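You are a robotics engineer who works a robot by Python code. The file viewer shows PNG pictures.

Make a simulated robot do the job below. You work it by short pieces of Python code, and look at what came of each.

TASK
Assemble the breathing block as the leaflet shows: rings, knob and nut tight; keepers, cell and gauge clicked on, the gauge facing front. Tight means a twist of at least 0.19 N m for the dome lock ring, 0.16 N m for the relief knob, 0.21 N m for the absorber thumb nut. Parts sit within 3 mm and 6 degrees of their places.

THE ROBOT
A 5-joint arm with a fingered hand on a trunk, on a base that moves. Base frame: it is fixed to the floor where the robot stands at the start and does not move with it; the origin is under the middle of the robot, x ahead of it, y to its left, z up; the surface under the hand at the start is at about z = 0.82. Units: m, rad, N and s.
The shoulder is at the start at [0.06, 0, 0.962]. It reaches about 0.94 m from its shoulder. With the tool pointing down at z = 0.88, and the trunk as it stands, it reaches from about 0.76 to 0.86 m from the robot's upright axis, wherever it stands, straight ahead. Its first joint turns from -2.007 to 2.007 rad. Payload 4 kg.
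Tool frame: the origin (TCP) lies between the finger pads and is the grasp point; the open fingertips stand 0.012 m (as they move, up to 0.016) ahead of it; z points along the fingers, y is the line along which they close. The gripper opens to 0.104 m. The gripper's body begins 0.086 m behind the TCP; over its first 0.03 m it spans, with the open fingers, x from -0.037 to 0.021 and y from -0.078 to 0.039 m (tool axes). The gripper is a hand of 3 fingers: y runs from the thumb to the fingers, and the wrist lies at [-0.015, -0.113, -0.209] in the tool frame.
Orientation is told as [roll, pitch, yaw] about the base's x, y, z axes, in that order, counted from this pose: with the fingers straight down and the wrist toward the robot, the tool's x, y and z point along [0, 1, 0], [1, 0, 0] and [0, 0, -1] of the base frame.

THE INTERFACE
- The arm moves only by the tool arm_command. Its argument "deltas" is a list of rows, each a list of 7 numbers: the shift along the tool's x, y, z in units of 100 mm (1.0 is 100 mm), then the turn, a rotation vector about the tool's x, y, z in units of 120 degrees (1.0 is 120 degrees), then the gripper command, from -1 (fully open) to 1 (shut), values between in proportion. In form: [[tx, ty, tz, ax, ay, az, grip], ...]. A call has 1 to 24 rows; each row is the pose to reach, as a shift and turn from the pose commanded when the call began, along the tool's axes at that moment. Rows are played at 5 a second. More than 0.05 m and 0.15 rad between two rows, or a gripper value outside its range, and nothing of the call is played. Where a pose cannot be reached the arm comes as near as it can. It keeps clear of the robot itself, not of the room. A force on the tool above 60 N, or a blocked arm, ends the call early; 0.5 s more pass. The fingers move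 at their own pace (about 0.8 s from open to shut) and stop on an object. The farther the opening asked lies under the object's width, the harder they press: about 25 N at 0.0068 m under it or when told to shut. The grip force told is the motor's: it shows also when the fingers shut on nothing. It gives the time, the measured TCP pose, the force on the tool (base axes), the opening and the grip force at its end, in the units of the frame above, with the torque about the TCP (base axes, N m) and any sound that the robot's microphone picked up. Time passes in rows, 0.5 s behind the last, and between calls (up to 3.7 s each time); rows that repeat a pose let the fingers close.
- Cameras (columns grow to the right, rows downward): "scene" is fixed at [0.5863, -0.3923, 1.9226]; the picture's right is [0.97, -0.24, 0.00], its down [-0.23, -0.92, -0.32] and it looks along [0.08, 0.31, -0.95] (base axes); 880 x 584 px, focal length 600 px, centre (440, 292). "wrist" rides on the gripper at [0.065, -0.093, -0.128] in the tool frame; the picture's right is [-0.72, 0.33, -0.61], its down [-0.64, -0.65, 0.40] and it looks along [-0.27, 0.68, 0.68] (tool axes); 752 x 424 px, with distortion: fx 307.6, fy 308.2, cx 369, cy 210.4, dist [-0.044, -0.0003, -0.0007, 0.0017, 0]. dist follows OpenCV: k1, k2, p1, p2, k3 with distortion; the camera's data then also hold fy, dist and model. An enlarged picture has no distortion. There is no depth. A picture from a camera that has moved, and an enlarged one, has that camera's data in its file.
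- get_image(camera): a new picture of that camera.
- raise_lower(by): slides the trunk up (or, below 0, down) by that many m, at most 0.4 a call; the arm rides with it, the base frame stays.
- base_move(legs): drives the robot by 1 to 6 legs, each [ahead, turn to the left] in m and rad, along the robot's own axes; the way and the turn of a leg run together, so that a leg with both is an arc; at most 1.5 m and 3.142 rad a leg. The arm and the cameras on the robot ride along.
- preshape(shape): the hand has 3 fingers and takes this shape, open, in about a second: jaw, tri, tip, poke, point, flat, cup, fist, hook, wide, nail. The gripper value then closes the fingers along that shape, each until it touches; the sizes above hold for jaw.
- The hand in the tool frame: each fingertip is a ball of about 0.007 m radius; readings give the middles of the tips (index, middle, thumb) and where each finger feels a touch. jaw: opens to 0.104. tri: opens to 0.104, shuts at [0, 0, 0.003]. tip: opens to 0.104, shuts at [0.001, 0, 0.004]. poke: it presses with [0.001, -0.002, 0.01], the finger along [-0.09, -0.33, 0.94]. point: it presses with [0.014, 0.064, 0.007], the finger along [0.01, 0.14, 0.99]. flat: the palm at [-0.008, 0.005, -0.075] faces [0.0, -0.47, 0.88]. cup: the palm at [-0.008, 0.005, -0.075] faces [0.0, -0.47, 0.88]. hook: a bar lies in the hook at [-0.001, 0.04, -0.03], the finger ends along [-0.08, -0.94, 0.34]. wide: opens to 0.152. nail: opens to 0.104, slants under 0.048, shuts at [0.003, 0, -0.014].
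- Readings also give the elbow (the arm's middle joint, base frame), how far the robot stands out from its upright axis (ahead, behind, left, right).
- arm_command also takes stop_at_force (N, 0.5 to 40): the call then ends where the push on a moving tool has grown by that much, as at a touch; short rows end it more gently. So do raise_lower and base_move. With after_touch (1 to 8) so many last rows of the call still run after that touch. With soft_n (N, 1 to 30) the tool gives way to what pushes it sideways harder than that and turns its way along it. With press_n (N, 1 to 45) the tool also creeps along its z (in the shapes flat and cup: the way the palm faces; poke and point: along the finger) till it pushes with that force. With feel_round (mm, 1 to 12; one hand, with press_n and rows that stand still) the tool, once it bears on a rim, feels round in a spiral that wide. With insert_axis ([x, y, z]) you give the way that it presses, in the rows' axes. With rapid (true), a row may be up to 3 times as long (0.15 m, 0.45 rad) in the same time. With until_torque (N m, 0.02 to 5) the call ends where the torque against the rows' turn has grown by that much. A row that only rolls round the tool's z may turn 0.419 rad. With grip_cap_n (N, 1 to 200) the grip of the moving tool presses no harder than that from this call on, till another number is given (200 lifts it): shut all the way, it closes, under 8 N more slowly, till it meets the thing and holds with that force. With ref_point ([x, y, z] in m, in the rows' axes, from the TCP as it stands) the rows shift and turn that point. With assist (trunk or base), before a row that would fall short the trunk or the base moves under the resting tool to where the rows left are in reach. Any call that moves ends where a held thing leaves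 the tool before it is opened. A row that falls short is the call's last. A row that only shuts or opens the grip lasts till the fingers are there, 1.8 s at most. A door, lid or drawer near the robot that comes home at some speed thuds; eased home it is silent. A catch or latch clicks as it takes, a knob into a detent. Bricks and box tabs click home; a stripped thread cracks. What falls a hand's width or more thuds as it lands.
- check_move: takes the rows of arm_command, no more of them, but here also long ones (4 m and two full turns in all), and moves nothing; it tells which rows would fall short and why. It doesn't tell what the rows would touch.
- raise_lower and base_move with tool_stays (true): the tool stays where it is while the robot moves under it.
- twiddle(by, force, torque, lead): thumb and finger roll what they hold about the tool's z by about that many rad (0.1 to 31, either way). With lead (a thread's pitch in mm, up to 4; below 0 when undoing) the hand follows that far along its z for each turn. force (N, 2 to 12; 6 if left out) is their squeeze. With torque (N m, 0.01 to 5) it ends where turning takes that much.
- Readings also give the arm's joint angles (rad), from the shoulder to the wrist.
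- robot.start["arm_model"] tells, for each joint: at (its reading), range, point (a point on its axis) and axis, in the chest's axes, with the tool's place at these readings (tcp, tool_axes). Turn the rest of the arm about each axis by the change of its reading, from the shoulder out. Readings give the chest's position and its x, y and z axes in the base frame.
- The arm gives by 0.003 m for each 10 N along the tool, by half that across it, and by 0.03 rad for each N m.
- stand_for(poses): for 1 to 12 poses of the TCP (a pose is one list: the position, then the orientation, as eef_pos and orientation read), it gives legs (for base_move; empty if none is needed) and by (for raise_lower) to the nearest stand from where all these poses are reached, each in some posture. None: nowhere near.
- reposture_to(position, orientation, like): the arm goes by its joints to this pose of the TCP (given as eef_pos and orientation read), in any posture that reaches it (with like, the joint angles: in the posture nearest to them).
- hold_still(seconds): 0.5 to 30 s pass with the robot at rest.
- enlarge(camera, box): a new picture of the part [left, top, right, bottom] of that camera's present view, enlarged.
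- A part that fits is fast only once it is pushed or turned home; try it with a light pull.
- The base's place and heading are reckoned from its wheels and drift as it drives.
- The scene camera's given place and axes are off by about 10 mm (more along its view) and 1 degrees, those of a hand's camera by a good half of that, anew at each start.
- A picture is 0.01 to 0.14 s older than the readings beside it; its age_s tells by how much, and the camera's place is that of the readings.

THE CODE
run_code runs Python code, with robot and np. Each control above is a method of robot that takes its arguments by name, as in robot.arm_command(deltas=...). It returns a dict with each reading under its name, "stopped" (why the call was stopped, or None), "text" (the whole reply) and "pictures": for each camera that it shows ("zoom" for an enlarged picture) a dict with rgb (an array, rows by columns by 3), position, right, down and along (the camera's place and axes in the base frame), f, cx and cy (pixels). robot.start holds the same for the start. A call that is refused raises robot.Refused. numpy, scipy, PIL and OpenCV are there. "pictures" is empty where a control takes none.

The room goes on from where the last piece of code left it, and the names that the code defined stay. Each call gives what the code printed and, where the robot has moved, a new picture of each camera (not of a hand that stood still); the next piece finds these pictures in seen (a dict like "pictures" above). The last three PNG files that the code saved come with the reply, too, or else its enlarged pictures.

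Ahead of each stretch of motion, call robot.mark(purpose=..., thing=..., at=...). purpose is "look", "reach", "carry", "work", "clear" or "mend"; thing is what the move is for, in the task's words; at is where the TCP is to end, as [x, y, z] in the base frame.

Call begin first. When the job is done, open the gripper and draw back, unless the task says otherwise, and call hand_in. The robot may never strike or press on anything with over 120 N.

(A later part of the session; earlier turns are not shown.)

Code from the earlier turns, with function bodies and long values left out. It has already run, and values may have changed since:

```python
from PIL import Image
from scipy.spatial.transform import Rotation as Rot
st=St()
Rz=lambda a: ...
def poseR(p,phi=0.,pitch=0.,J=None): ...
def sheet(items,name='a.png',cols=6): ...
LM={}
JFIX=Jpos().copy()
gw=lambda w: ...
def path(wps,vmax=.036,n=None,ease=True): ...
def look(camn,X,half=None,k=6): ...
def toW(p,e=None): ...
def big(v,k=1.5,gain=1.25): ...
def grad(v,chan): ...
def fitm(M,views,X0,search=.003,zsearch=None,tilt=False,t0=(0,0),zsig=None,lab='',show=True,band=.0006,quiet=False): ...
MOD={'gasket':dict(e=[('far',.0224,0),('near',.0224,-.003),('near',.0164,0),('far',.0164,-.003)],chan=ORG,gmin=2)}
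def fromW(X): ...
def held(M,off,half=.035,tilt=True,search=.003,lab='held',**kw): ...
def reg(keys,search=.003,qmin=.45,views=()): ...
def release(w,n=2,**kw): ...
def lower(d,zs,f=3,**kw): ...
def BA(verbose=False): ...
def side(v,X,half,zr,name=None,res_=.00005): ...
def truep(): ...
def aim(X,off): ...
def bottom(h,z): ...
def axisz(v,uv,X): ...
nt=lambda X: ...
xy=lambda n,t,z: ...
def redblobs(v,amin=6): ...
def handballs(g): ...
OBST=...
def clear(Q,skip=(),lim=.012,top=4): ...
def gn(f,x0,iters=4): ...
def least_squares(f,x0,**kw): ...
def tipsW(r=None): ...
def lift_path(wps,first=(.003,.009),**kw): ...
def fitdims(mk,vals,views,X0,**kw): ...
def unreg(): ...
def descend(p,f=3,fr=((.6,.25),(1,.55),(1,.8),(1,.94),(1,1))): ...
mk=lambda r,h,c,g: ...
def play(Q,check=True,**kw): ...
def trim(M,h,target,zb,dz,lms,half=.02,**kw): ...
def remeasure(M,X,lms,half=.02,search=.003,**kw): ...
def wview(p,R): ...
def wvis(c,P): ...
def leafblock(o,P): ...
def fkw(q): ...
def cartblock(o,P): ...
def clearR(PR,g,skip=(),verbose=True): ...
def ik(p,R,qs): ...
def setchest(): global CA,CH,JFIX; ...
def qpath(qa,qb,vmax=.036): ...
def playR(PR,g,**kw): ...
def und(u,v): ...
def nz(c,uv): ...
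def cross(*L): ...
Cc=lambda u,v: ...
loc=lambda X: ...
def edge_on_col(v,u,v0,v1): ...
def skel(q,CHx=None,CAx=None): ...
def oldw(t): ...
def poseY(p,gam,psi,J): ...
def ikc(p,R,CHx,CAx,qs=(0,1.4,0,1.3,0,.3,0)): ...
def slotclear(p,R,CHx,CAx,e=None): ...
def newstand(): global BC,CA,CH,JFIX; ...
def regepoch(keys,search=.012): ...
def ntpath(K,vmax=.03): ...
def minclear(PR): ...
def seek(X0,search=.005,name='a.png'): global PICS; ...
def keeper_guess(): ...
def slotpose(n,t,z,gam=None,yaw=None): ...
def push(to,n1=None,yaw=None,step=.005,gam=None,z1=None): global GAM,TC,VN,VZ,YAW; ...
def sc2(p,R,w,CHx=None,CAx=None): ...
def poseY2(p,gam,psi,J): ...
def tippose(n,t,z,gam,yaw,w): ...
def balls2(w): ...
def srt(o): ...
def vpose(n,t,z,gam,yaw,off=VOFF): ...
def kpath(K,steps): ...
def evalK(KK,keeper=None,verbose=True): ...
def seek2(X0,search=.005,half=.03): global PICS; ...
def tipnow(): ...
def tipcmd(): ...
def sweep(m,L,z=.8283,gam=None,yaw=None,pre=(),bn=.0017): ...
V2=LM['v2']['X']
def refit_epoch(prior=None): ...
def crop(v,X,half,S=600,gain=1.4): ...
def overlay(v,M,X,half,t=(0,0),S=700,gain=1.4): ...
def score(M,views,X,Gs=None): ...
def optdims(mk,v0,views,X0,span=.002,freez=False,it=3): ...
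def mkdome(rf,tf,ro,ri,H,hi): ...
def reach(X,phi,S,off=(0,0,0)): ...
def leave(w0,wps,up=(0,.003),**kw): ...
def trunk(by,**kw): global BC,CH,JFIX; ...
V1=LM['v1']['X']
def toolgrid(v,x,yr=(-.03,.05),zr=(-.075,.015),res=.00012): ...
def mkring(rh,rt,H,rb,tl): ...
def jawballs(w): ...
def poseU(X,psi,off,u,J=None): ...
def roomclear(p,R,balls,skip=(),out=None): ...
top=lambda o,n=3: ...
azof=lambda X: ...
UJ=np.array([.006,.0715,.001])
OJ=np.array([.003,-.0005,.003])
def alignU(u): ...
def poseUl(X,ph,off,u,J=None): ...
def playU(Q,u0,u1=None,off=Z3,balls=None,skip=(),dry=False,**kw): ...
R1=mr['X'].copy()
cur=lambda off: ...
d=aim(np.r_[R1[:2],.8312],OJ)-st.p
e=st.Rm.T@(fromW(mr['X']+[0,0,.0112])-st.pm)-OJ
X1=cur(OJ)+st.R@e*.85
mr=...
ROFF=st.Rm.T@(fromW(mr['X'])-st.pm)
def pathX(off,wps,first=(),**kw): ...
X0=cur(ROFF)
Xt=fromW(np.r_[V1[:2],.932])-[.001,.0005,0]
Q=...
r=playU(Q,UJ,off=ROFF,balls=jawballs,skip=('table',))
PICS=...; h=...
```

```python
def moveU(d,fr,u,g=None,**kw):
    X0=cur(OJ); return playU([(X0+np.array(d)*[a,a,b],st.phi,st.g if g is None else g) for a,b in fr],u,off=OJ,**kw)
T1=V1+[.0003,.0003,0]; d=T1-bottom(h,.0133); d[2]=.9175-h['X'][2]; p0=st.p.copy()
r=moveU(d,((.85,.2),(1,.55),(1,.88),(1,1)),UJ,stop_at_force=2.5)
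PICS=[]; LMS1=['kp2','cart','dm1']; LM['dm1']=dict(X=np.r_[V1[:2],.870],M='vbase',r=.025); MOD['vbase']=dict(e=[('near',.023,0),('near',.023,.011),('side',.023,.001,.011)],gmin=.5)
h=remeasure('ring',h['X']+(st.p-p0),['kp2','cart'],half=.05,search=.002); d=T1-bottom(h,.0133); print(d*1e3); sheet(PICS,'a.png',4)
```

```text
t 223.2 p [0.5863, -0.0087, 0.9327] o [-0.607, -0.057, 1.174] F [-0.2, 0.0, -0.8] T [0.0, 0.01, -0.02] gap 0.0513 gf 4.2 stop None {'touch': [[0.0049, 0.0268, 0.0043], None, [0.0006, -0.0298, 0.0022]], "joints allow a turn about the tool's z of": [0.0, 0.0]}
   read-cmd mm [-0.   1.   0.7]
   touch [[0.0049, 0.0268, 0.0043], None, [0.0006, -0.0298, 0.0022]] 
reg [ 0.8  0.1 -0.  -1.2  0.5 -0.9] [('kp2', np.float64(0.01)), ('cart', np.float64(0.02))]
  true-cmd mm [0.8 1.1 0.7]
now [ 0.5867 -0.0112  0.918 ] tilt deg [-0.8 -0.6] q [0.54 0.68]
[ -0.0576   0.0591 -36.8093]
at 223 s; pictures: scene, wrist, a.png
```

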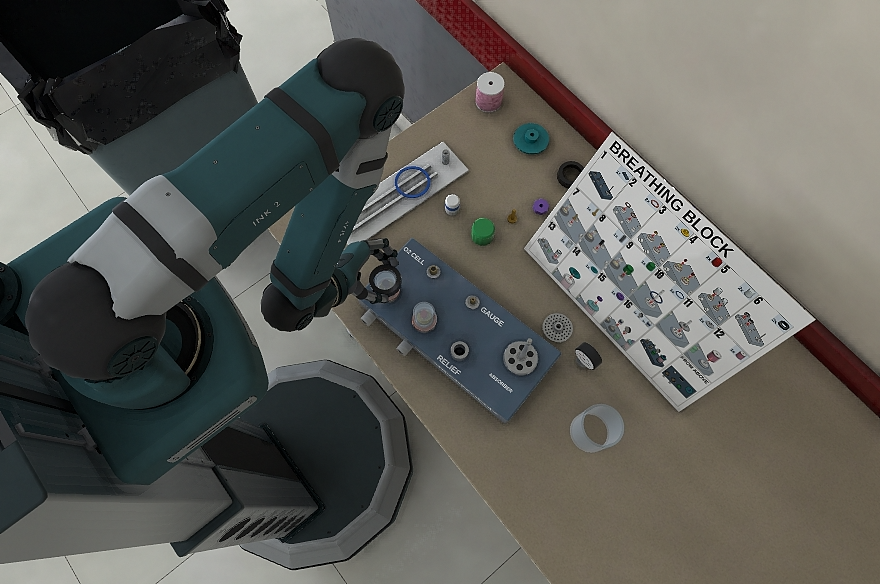

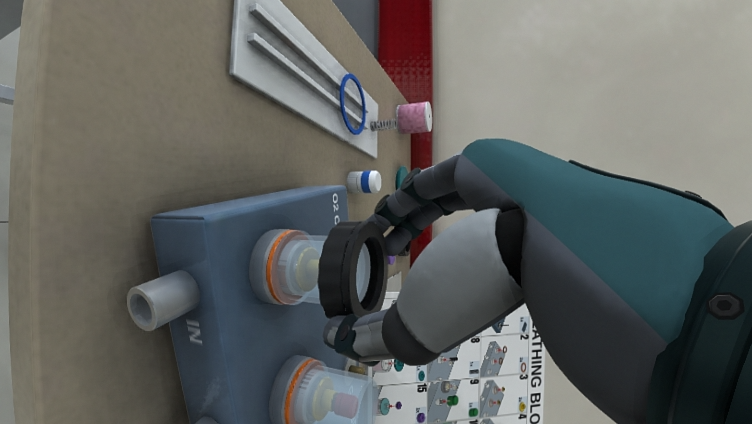

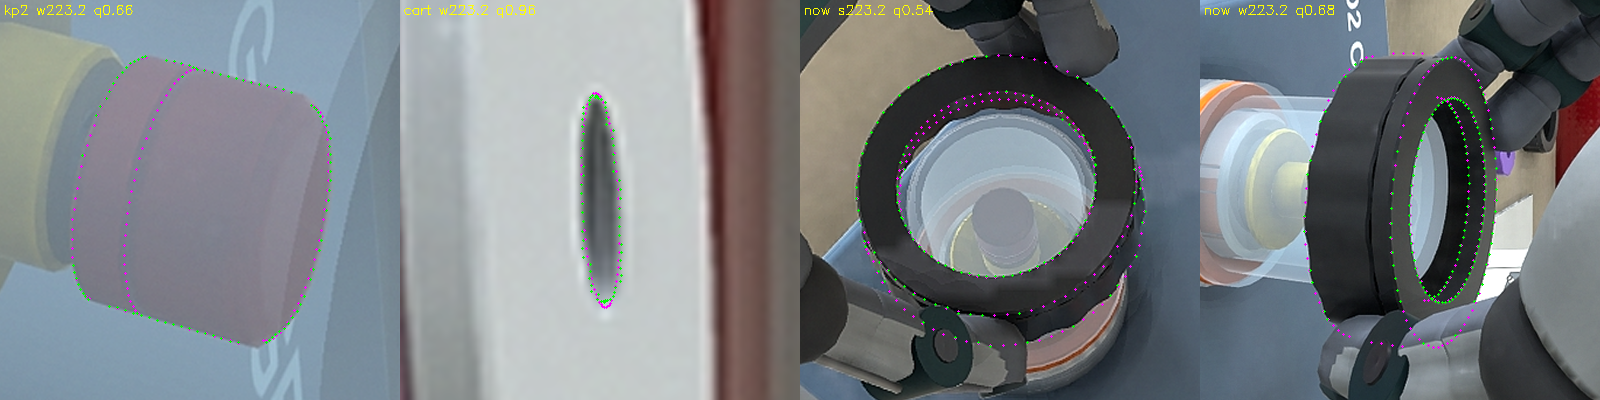

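```python
X0=cur(OJ); p0=st.p.copy(); zs=[.003,.007,.012,.017,.022,.027,.031,.034,.0365,.039,.0415]
r=playU([(X0+[-.0003*min(1,z/.03),-.0003*min(1,z/.03),-z],st.phi,st.g) for z in zs],UJ,off=OJ,stop_at_force=2.5)
PICS=[]; h=remeasure('ring',h['X']+(st.p-p0),['kp1','kp2','cart'],half=.05,search=.003); print((h['X']-V1)*1e3); sheet(PICS,'a.png',5)
```

```text
t 226.0 p [0.5856, -0.0099, 0.8952] o [-0.607, -0.059, 1.174] F [-0.5, 0.6, 0.6] T [-0.01, 0.0, 0.0] gap 0.0513 gf 4.6 stop stopped in row 11: the force on the tool changed by as much as was asked; the commanded pose now lies on the row's line, as far along as the tool got {'touch': [[0.0046, 0.0276, 0.0048], None, [0.0003, -0.0297, 0.0026]], "joints allow a turn about the tool's z of": [0.0, 0.0], 'stopped in row 11': "the force on the tool changed by as much as was asked; the commanded pose now lies on the row's line, as far along as the tool got"}
   touch [[0.0046, 0.0276, 0.0048], None, [0.0003, -0.0297, 0.0026]] 
reg [ 0.2 -0.5  0.1  0.   0.   0. ] [('kp1', np.float64(0.01))]
  true-cmd mm [ 0.2 -0.5  0.1]
now [ 0.5861 -0.0115  0.8808] tilt deg [-0.5  0.3] q [0.46 0.37]
[ -0.1235  -0.2682 -13.7498]
at 226 s; pictures: scene, wrist, a.png
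```

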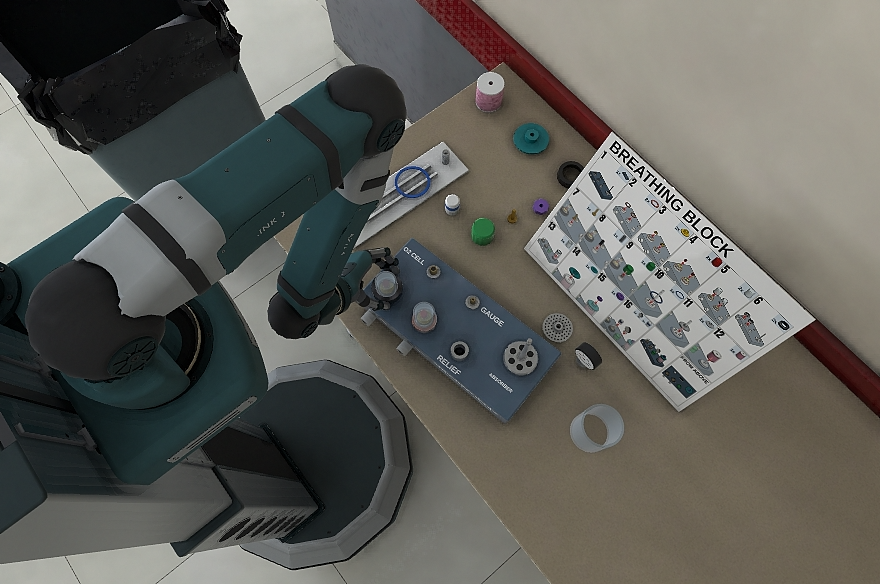

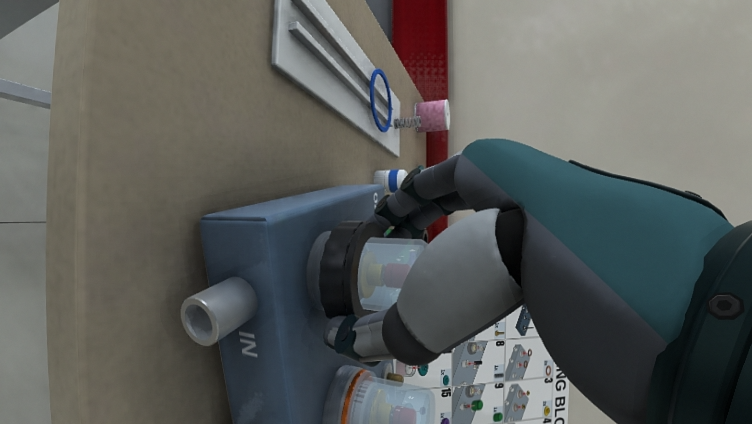

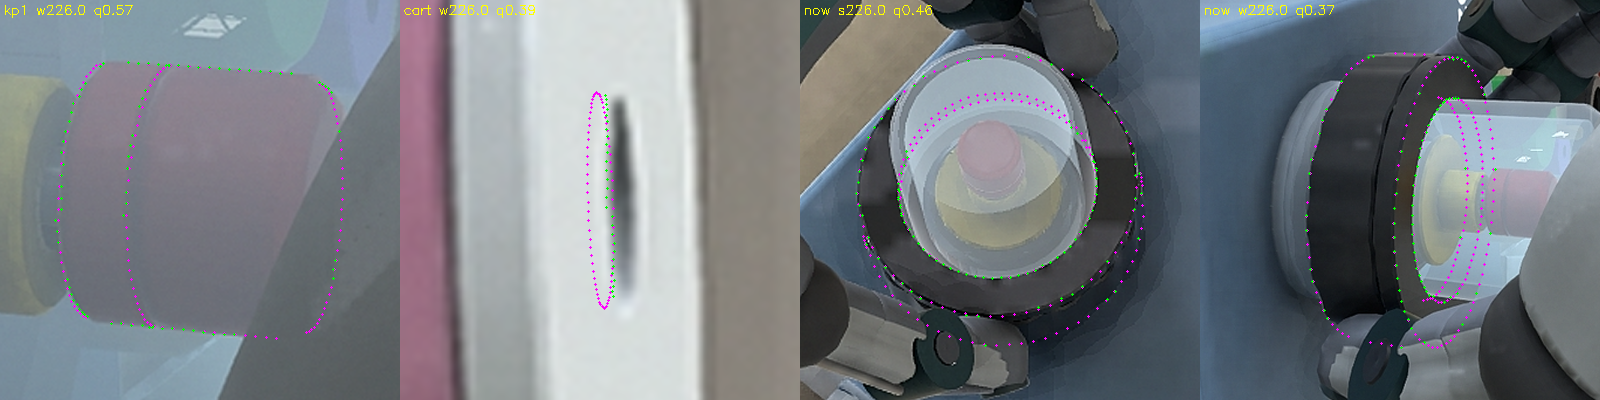

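```python
def arc(C,a0,a1,dz=0.,step=.135,off=None,u=None,az=None,ease=True):
    """poses turning the level pinch line from heading az+a0 to az+a1 (deg) about the upright through C"""
    off=OJ if off is None else off; u=UJ if u is None else u; az=np.arctan2(*(C-JFIX)[1::-1]) if az is None else az
    A=np.linspace(a0,a1,41); S=[poseU(C,az+np.radians(a),off,u) for a in A]
    d=np.r_[0,np.cumsum([np.linalg.norm(Rot.from_matrix(a[1]@b[1].T).as_rotvec()) for a,b in zip(S,S[1:])])]
    n=max(2,int(np.ceil(d[-1]/step+(.7 if ease else 0)))); w=np.ones(n)
    if ease and n>2: w[0]=.7; w[-1]=.6
    out=[]
    for a in np.interp(np.cumsum(w)/w.sum()*d[-1],d,A): out.append(poseU(C+[0,0,dz*(a-a0)/(a1-a0)],az+np.radians(a),off,u))
    return out
def playA(P,g,**kw):
    r=playR([(p,R) for p,R,ph in P],g,**kw)
    if r is not None:
        j=int(np.argmin([np.linalg.norm(R-st.Rm) for p,R,ph in P])) if r['stopped'] else -1; st.phi=P[j][2]
        if r['stopped']: st.R=fkw(ik(st.p,st.Rm,st.r['joint angles']))[1]
    return r
def heading(u=None): v=st.R@(UJ if u is None else u); return np.degrees(np.arctan2(v[1],v[0]))
C=cur(OJ); az1=np.arctan2(*(C-JFIX)[1::-1]); a0=heading()-np.degrees(az1); print(a0,'OJ true - V1',(toW(truep()+st.Rm@OJ)[0]-V1)*1e3)
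P=arc(C+[0,0,-.0008],a0,-25,dz=-.0005); print(len(P))
robot.mark(purpose='work',thing='dome lock ring',at=[float(x) for x in P[-1][0]])
r=playA(P,st.g,until_torque=.25); print(r['fingertips'])
PICS=[]; h=remeasure('ring',h['X'],['kp1','kp2','cellport','cellfl','gport','relief'],half=.05,search=.002); print((h['X']-V1)*1e3,'OJ true - V1',(toW(truep()+st.Rm@OJ)[0]-V1)*1e3); sheet(PICS,'a.png',4)
```

```text
41.627599700633056 OJ true - V1 [-0.2421  0.4088 -3.3652]
12
t 228.8 p [0.5854, -0.0148, 0.891] o [0.325, 0.009, -0.009] F [0.7, -1.3, 1.1] T [-0.01, -0.06, 0.05] gap 0.0514 gf 4.1 stop None {'touch': [[0.0048, 0.0278, 0.0036], [-0.0094, 0.025, 0.0041], [0.0005, -0.029, 0.0038]], "joints allow a turn about the tool's z of": [0.0, 0.0]}
[[0.0057, 0.0314, 0.0045], [-0.0111, 0.0305, 0.0024], [-0.0002, -0.0353, 0.0034]]
reg [ 2.   0.1  0.4  0.2 -0.1  0.6] [('kp1', np.float64(0.04)), ('cellport', np.float64(0.03)), ('cellfl', np.float64(0.01))]
  true-cmd mm [ 2.1 -1.  -0.2]
now [ 0.5858 -0.0112  0.8799] tilt deg [-0.2  1.2] q [0.21 0.27]
[ -0.4013  -0.0185 -14.6133] OJ true - V1 [ 1.5863 -0.0953 -5.002 ]
at 229 s; pictures: scene, wrist, a.png
```

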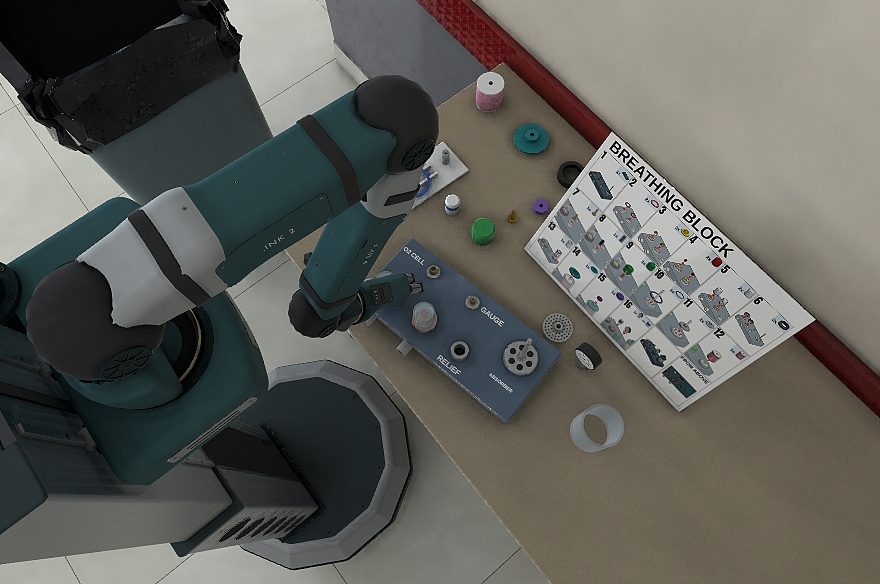

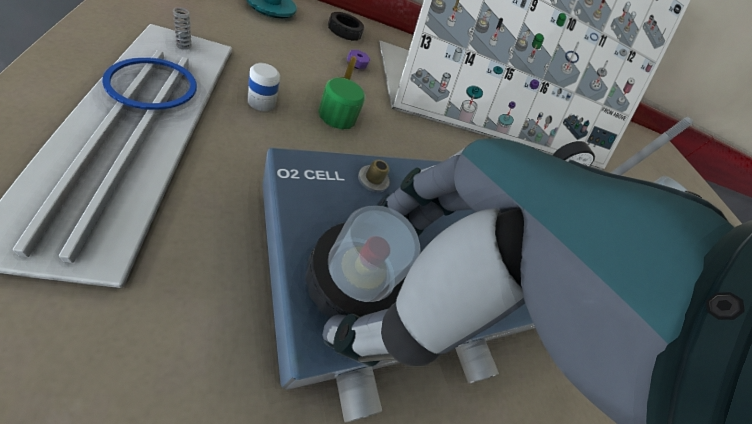

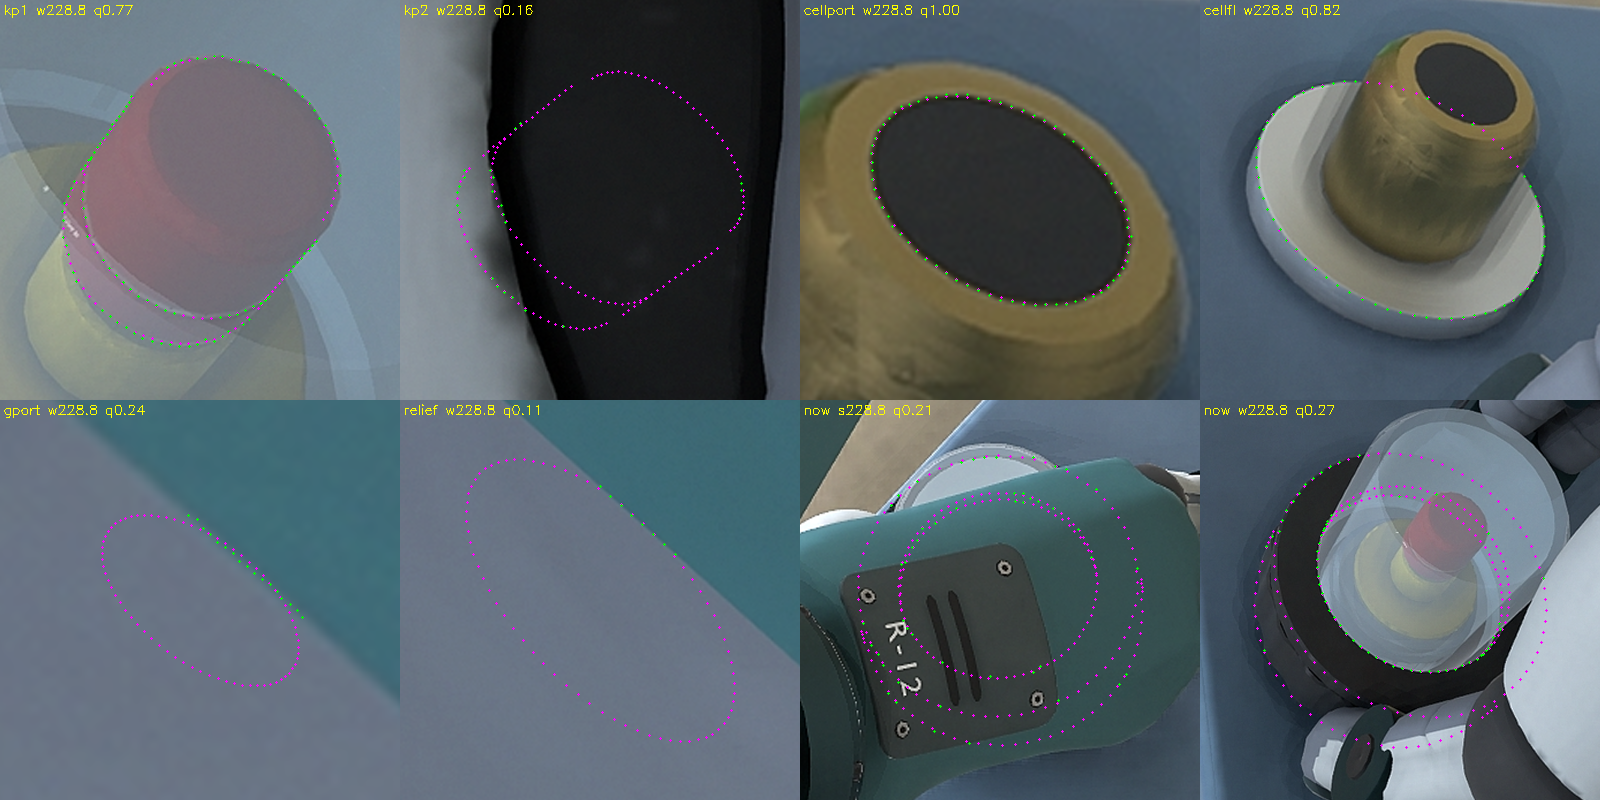

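```python
C=cur(OJ)+[-.0005,0,.001]
def back(C,a1,w=.069,az=None,step=.21):
    az=np.arctan2(*(C-JFIX)[1::-1]) if az is None else az; a0=heading()-np.degrees(az)
    P=[(st.p,st.R,st.phi)]+arc(C,a0,a1,step=step,az=az); return playA(P,gw(w),rapid=True)
r=back(C,48,az=az1); print(r.get('touch'))
MOD['ringon']=dict(e=[('near',.0201,.017),('near',.0283,.017),('near',.0288,.0003),('near',.0288,.0135)],gmin=.5)
def ringz(V,z0,lms):
    reg(lms,search=.003); v=look('wrist',np.r_[V[:2],.885],half=.04); G=grad(v,None); zz=np.arange(z0-.003,z0+.003,.00005)
    sc=[score(MOD['ringon'],[v],np.r_[V[:2],z],[G]) for z in zz]; z=zz[int(np.argmax(sc))]; PICS.append((f'ring z {z:.4f}',overlay(v,MOD['ringon'],np.r_[V[:2],z],.04,S=400,gain=1.8)))
    print('ring bottom z',round(z,4),'OJ true - V',np.round((toW(truep()+st.Rm@OJ)[0]-np.r_[V[:2],z])*1e3,1)); return z,v
PICS=[]; z,v=ringz(V1,.880,['kp1','kp2']); sheet(PICS,'a.png',4); Image.fromarray(big(v,1.5,1.7)).save('b.png')
```

```text
t 232.1 p [0.5857, -0.0105, 0.8947] o [-0.784, -0.066, 1.299] F [0.0, -0.4, -0.4] T [0.0, 0.01, 0.04] gap 0.0686 gf 0.1 stop None {"joints allow a turn about the tool's z of": [0.0, 0.0]}
None
reg [ 0.3 -0.8  0.2  0.1  0.   0. ] [('kp1', np.float64(0.02))]
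  true-cmd mm [ 1.6 -1.6 -0. ]
ring bottom z 0.8804 OJ true - V [ 0.6 -0.7 10.2]
at 232 s; pictures: scene, wrist, a.png, b.png
```

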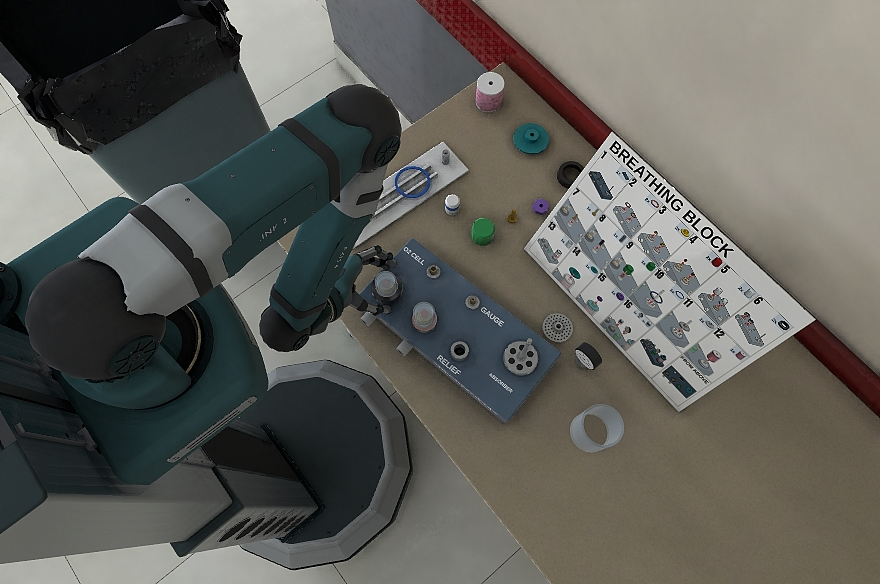

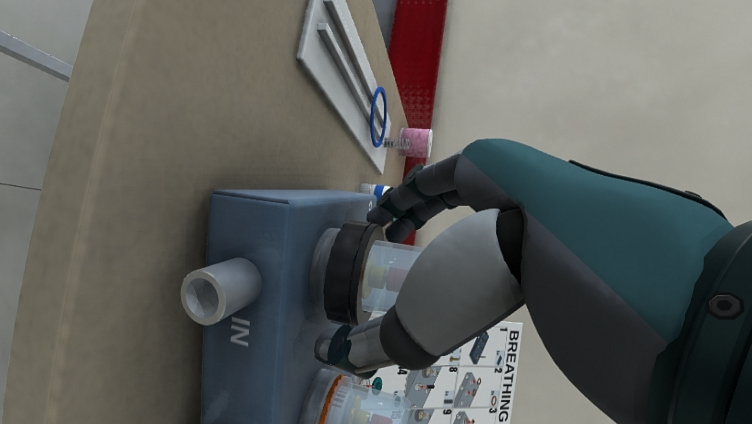

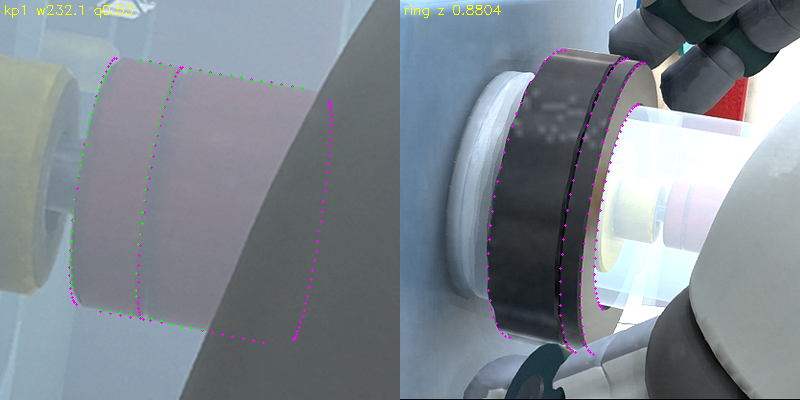

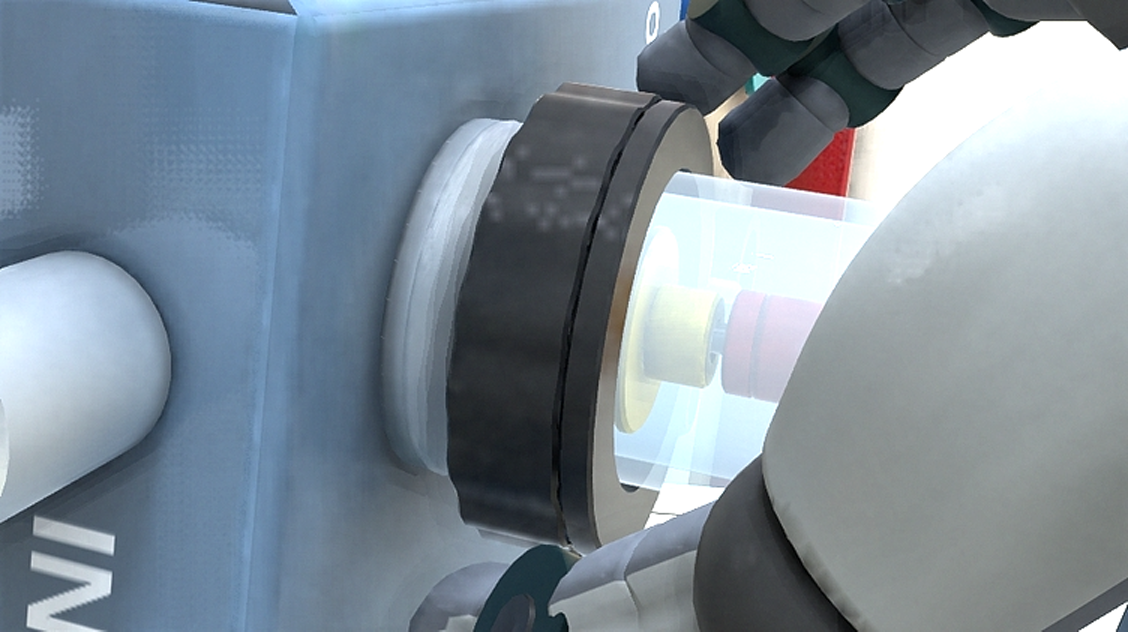

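```python
ZLOG=[z]
def centre(V,z,hz=.0105,gain=.7):
    """commanded place for the pinch centre so that it truly lies on the axis, hz above the ring's bottom"""
    return cur(OJ)+gain*(fromW(np.r_[V[:2],z+hz])-(truep()+st.Rm@OJ))
def stroke(C,az,a1=-25,w=.050,cap=7,dz=-.0012,tq=.25,step=.135):
    a0=heading()-np.degrees(az); P0=poseU(C,az+np.radians(a0),OJ,UJ); P=[P0,P0]+arc(C,a0,a1,dz=dz,az=az,step=step)
    r=playA(P,gw(w),until_torque=tq,grip_cap_n=cap); print('   reached',round(heading()-np.degrees(az),1),'of',a1); return r
PICS=[]
for i in range(3):
    C=centre(V1,z); r=stroke(C,az1)
    if r['stopped']: break
    r=back(C+[0,0,-.0004],48,az=az1,w=.067); z,v=ringz(V1,z-.0005,['kp1']); ZLOG.append(z)
print(np.round(ZLOG,4)); sheet(PICS[1::2],'a.png',4)
```

```text
t 235.8 p [0.5855, -0.014, 0.891] o [0.327, 0.007, -0.011] F [-0.7, -2.6, 0.2] T [-0.06, -0.02, 0.03] gap 0.0512 gf 4.2 stop None {'touch': [[0.0051, 0.0281, 0.0038], [-0.0088, 0.0259, 0.0036], [0.0007, -0.0278, 0.0036]], "joints allow a turn about the tool's z of": [0.0, 0.0]}
   reached -25.0 of -25
t 238.8 p [0.5852, -0.0092, 0.8931] o [-0.773, -0.066, 1.296] F [0.2, 1.0, -0.5] T [0.0, -0.01, -0.03] gap 0.0671 gf 0.1 stop None {"joints allow a turn about the tool's z of": [0.0, 0.0]}
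reg [-0.2  0.5 -0.  -0.  -0.  -0. ] [('kp1', np.float64(0.01))]
  true-cmd mm [ 1.1  0.4 -1.7]
ring bottom z 0.8805 OJ true - V [-0.3  1.9  8.2]
t 242.3 p [0.5847, -0.0147, 0.8916] o [0.324, 0.008, -0.01] F [0.3, -1.5, 0.6] T [0.01, -0.02, 0.04] gap 0.0505 gf 2.3 stop None {'touch': [[0.0047, 0.0271, 0.0037], [-0.0089, 0.0261, 0.0055], [0.0011, -0.0284, 0.0027]], "joints allow a turn about the tool's z of": [0.0, 0.0]}
   reached -25.0 of -25
t 245.4 p [0.5858, -0.0105, 0.8961] o [-0.788, -0.07, 1.295] F [-0.2, 0.6, 0.3] T [0.01, 0.01, 0.0] gap 0.0672 gf 0.1 stop None {"joints allow a turn about the tool's z of": [0.0, 0.0]}
reg [ 0.2 -0.5  0.2  0.   0.   0. ] [('kp1', np.float64(0.02))]
  true-cmd mm [ 1.8 -0.5  0.4]
ring bottom z 0.8798 OJ true - V [ 0.7 -0.4 12.3]
t 249.0 p [0.5865, -0.0143, 0.8909] o [0.326, 0.008, -0.01] F [-0.2, -0.7, 2.0] T [-0.03, -0.01, 0.04] gap 0.0513 gf 4.7 stop None {'touch': [[0.0065, 0.0281, 0.0036], [-0.0087, 0.0277, 0.0048], [0.0008, -0.0281, 0.0029]], "joints allow a turn about the tool's z of": [0.0, 0.0]}
   reached -25.0 of -25
t 252.1 p [0.5833, -0.0108, 0.8932] o [-0.786, -0.07, 1.298] F [0.3, -0.2, -0.3] T [0.02, 0.0, 0.01] gap 0.0657 gf 0.0 stop None {"joints allow a turn about the tool's z of": [0.0, 0.0]}
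reg [ 0.1  0.   0.3 -0.   0.   0. ] [('kp1', np.float64(0.02))]
  true-cmd mm [-0.3 -0.6 -0.8]
ring bottom z 0.8793 OJ true - V [-2.  -0.2  9.9]
[0.8804 0.8805 0.8798 0.8793]
at 252 s; pictures: scene, wrist, a.png
```

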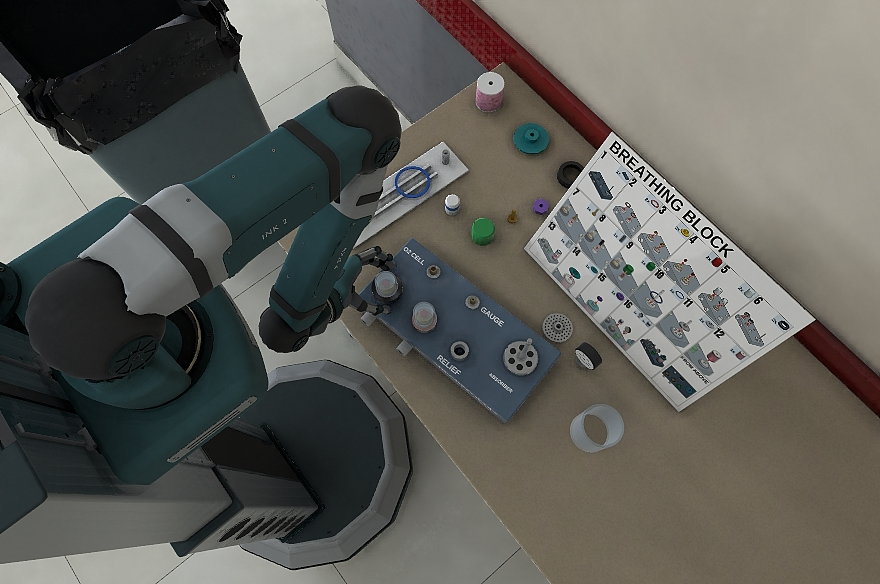

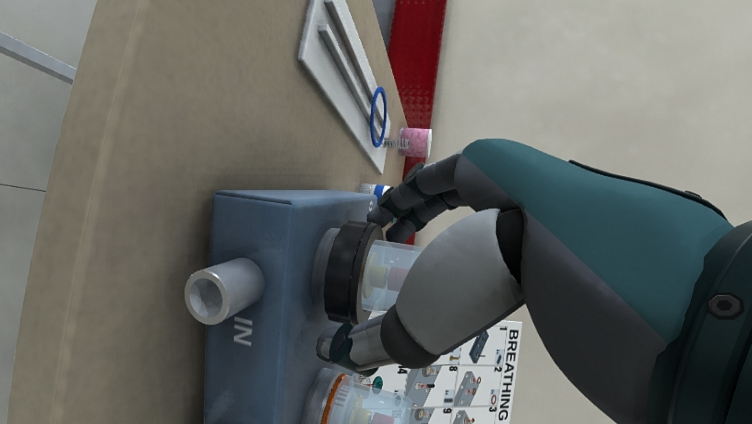

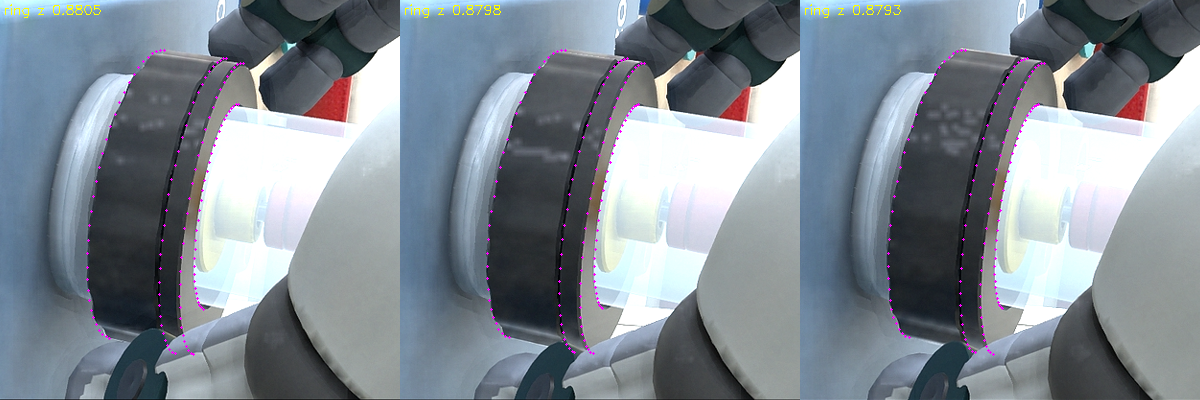

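```python
def crankloop(w,rho,th0=55,step=.012):
    h=w/2; bi,bm,bt=np.array([.006,h+.0075]),np.array([-.011,h+.0085]),np.array([.0005,-h-.008]); s=lambda a,sg:rho*np.array([np.sin(np.radians(a)),sg*np.cos(np.radians(a))])
    def seg(b,a0,a1,sg):
        n=int(np.ceil(abs(np.radians(a1-a0))*rho/step)); return [s(a,sg)-b for a in np.linspace(a0,a1,n+1)]
    A=seg(bm,th0,-12,1); B=seg(bi,15,-th0,1)[1:]; T=seg(bt,-th0,th0,-1)
    return A,B,T
def crankposes(A0,pts):
    """A0: commanded place of the ring's axis at tip height; pts: hand centre in level tool x,y"""
    R=poseR(A0,0.,J=JFIX); out=[]
    for c in pts:
        p=A0.copy()
        for _ in range(3): R=poseR(p,0.,J=JFIX); p=A0+R@[c[0],c[1],-.0033]
        out.append((p,poseR(p,0.,J=JFIX),0.))
    return out
A_,B_,T_=crankloop(.060,.0343); pts=A_+B_+[(B_[-1]+T_[0])/2]+T_+[(T_[-1]+A_[0])/2]; print(len(pts),np.round(np.array(pts)*1e3,1).tolist())
for nm,V in(('V1',V1),('V2',V2)):
    o={}; P=crankposes(fromW(np.r_[V[:2],.885]),pts)
    for p,R,_ in P: roomclear(p,R,jawballs(.062),out=o)
    print(nm,top(o,5),max(np.linalg.norm(Rot.from_matrix(a[1]@b[1].T).as_rotvec()) for a,b in zip(P,P[1:])))
```

```text
18 [[39.1, -18.8], [32.2, -11.6], [23.6, -6.6], [13.8, -4.3], [3.9, -4.9], [-7.5, -3.2], [-17.7, -5.3], [-26.9, -10.3], [-34.1, -17.8], [-31.3, 0.3], [-28.6, 18.3], [-21.0, 10.5], [-11.3, 5.4], [-0.5, 3.7], [10.3, 5.4], [20.0, 10.5], [27.6, 18.3], [33.3, -0.3]]
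V1 [(0.003, 'v1', 'm3'), (0.008, 'block', 'ttip'), (0.008, 'v2', 'm3'), (0.023, 'cellport', 'itip'), (0.072, 'table', 't2')] 0.03689647501258318
V2 [(0.003, 'v2', 'm3'), (0.008, 'block', 'ttip'), (0.012, 'relief', 'mtip'), (0.022, 'v1', 't3'), (0.029, 'cellport', 'itip')] 0.03441396780788251
at 252 s; pictures: none, as the robot has not moved
```

```python
C=centre(V1,z,hz=.0095); r=stroke(C,az1,a1=-3.5,dz=-.0005)
reg(['kp1','cellport','cellfl'],search=.003); e=fromW(V1)-(truep()+st.Rm@OJ); A0=cur(OJ)+[e[0]*.7,e[1]*.7,0]; print('axis - OJ mm',e[:2]*1e3,'tip z',(truep()+st.Rm@OJ)[2],'lean',np.degrees(st.phi))
A_,B_,T_=crankloop(.060,.0343,th0=48); print(len(A_),len(B_),len(T_))
pts=[np.zeros(2)]+T_[3:]+[(T_[-1]+A_[0])/2]+A_
P=crankposes(A0,pts); r=playA(P,gw(.060)); print(r.get('touch'),r['fingertips'],'F tool',st.Rm.T@r['force'])
PICS=[]; z,v=ringz(V1,z-.001,['kp1','cellport','cellfl']); sheet(PICS,'a.png',4); ZLOG.append(z)
```

```text
t 255.0 p [0.5864, -0.014, 0.8909] o [0.056, -0.009, 0.36] F [-1.4, -2.4, 1.0] T [-0.03, -0.05, 0.06] gap 0.0515 gf 5.8 stop None {'touch': [[0.0041, 0.0276, 0.0043], None, [0.0018, -0.0297, 0.0019]], "joints allow a turn about the tool's z of": [0.0, 0.0]}
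   reached -3.5 of -3.5
reg [ 0.9  0.   0.2  0.   0.1 -0. ] [('kp1', np.float64(0.02))]
  true-cmd mm [ 0.7 -0.9 -0.9]
axis - OJ mm [-0.4206  0.3982] tip z 0.8883003440288163 lean 3.199152317986807
4 4 6
t 257.4 p [0.5786, -0.0091, 0.8924] o [-0.006, -0.003, 0.474] F [0.4, 1.3, -0.4] T [0.03, 0.02, 0.03] gap 0.0607 gf 0.0 stop None {'touch': [[0.0028, 0.0308, 0.0038], [-0.0111, 0.0316, 0.0054], None], "joints allow a turn about the tool's z of": [0.0, 0.0]}
[[0.0028, 0.0308, 0.0038], [-0.0111, 0.0316, 0.0054], None] [[0.0058, 0.0365, 0.0034], [-0.011, 0.0376, 0.005], [-0.0005, -0.0387, 0.003]] F tool [0.9765 0.9481 0.397 ]
reg [-0.4  0.5 -0.2 -0.  -0.   0. ] [('kp1', np.float64(0.01))]
  true-cmd mm [-0.3  0.2 -0.3]
ring bottom z 0.8785 OJ true - V [-8.8  4.7 10.7]
at 257 s; pictures: scene, wrist, a.png
```

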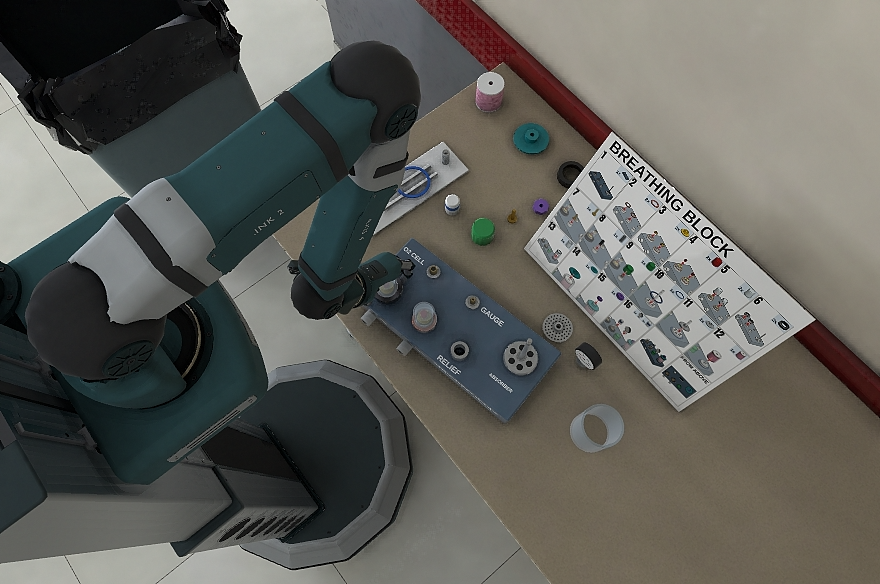

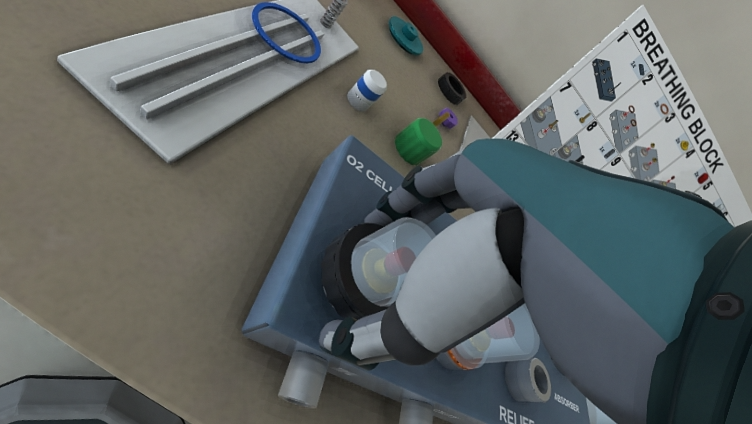

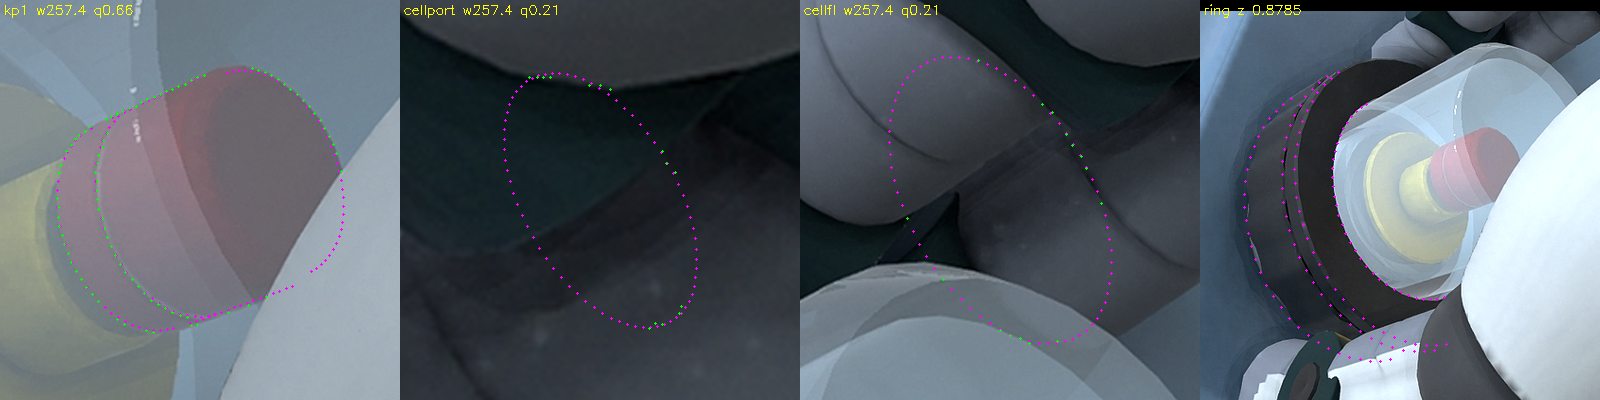

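```python
def loop(A0,rho,th0=48,w=.060,dz=-.0012):
    A_,B_,T_=crankloop(w,rho,th0=th0); pts=B_+[(B_[-1]+T_[0])/2]+T_+[(T_[-1]+A_[0])/2]+A_; n=len(pts)
    P=[crankposes(A0+[0,0,dz*(i+1)/n],[c])[0] for i,c in enumerate(pts)]; r=playA(P,gw(w)); print('   F tool',st.Rm.T@r['force']); return r,A0+[0,0,dz]
r,A0=loop(A0,.0332)
PICS=[]; z,v=ringz(V1,z-.001,['kp1']); sheet(PICS,'a.png',4); ZLOG.append(z)
```

```text
t 261.1 p [0.5792, -0.0079, 0.8895] o [-0.004, -0.002, 0.476] F [1.1, 2.2, 0.9] T [0.01, -0.01, 0.09] gap 0.0603 gf 0.0 stop None {'touch': [[0.0031, 0.0315, 0.0041], [-0.0097, 0.0335, 0.0045], None], "joints allow a turn about the tool's z of": [0.0, 0.0]}
   F tool [ 1.4478  1.9876 -0.9018]
reg [ 1.4  1.1  0.3 -0.1  0.1  0. ] [('kp1', np.float64(0.03))]
  true-cmd mm [ 3.1  2.3 -1.5]
ring bottom z 0.878 OJ true - V [-6.4  6.5  8.8]
at 261 s; pictures: scene, wrist, a.png
```

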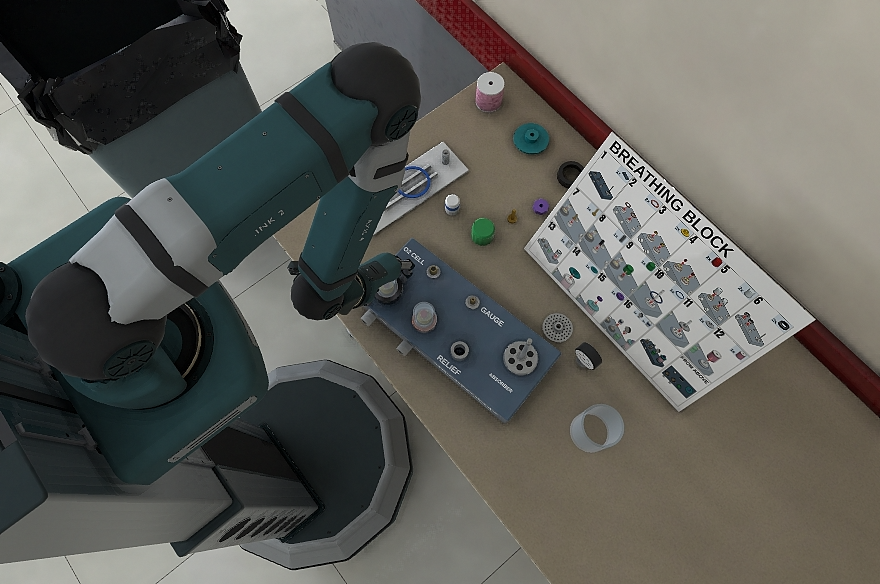

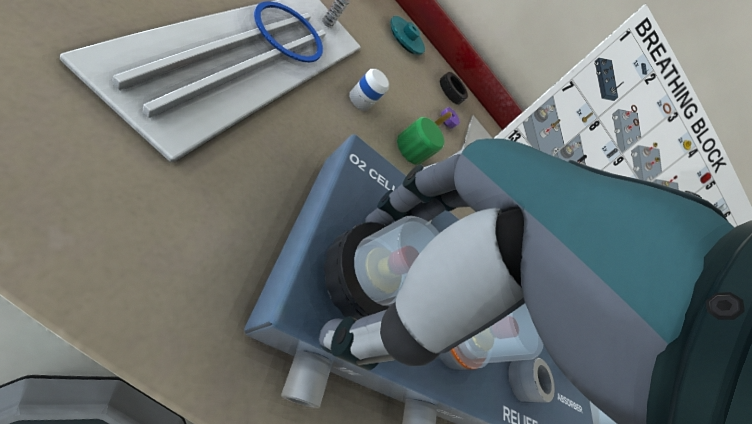

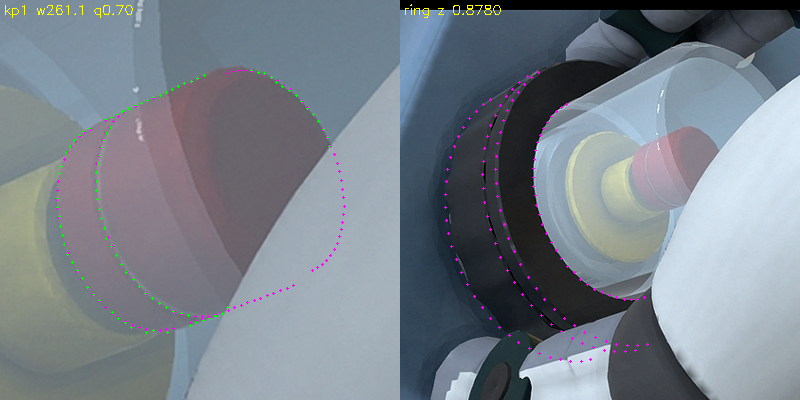

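```python
r,A0=loop(A0,.0308,dz=-.0006)
PICS=[]; z,v=ringz(V1,z-.001,['kp1']); sheet(PICS,'a.png',4); ZLOG.append(z)
```

```text
t 264.6 p [0.5783, -0.0081, 0.8903] o [-0.004, -0.007, 0.479] F [2.9, 2.4, -0.1] T [-0.01, 0.0, 0.06] gap 0.0629 gf 0.0 stop None {'touch': [[0.0045, 0.0322, 0.0037], [-0.0119, 0.0346, 0.0042], None], "joints allow a turn about the tool's z of": [0.0, 0.0]}
   F tool [0.7938 3.679  0.1226]
reg [ 0.7  0.2  0.2 -0.   0.   0. ] [('kp1', np.float64(0.02))]
  true-cmd mm [ 3.8  1.8 -0.2]
ring bottom z 0.8766 OJ true - V [-8.1  5.4 10.9]
at 265 s; pictures: scene, wrist, a.png
```

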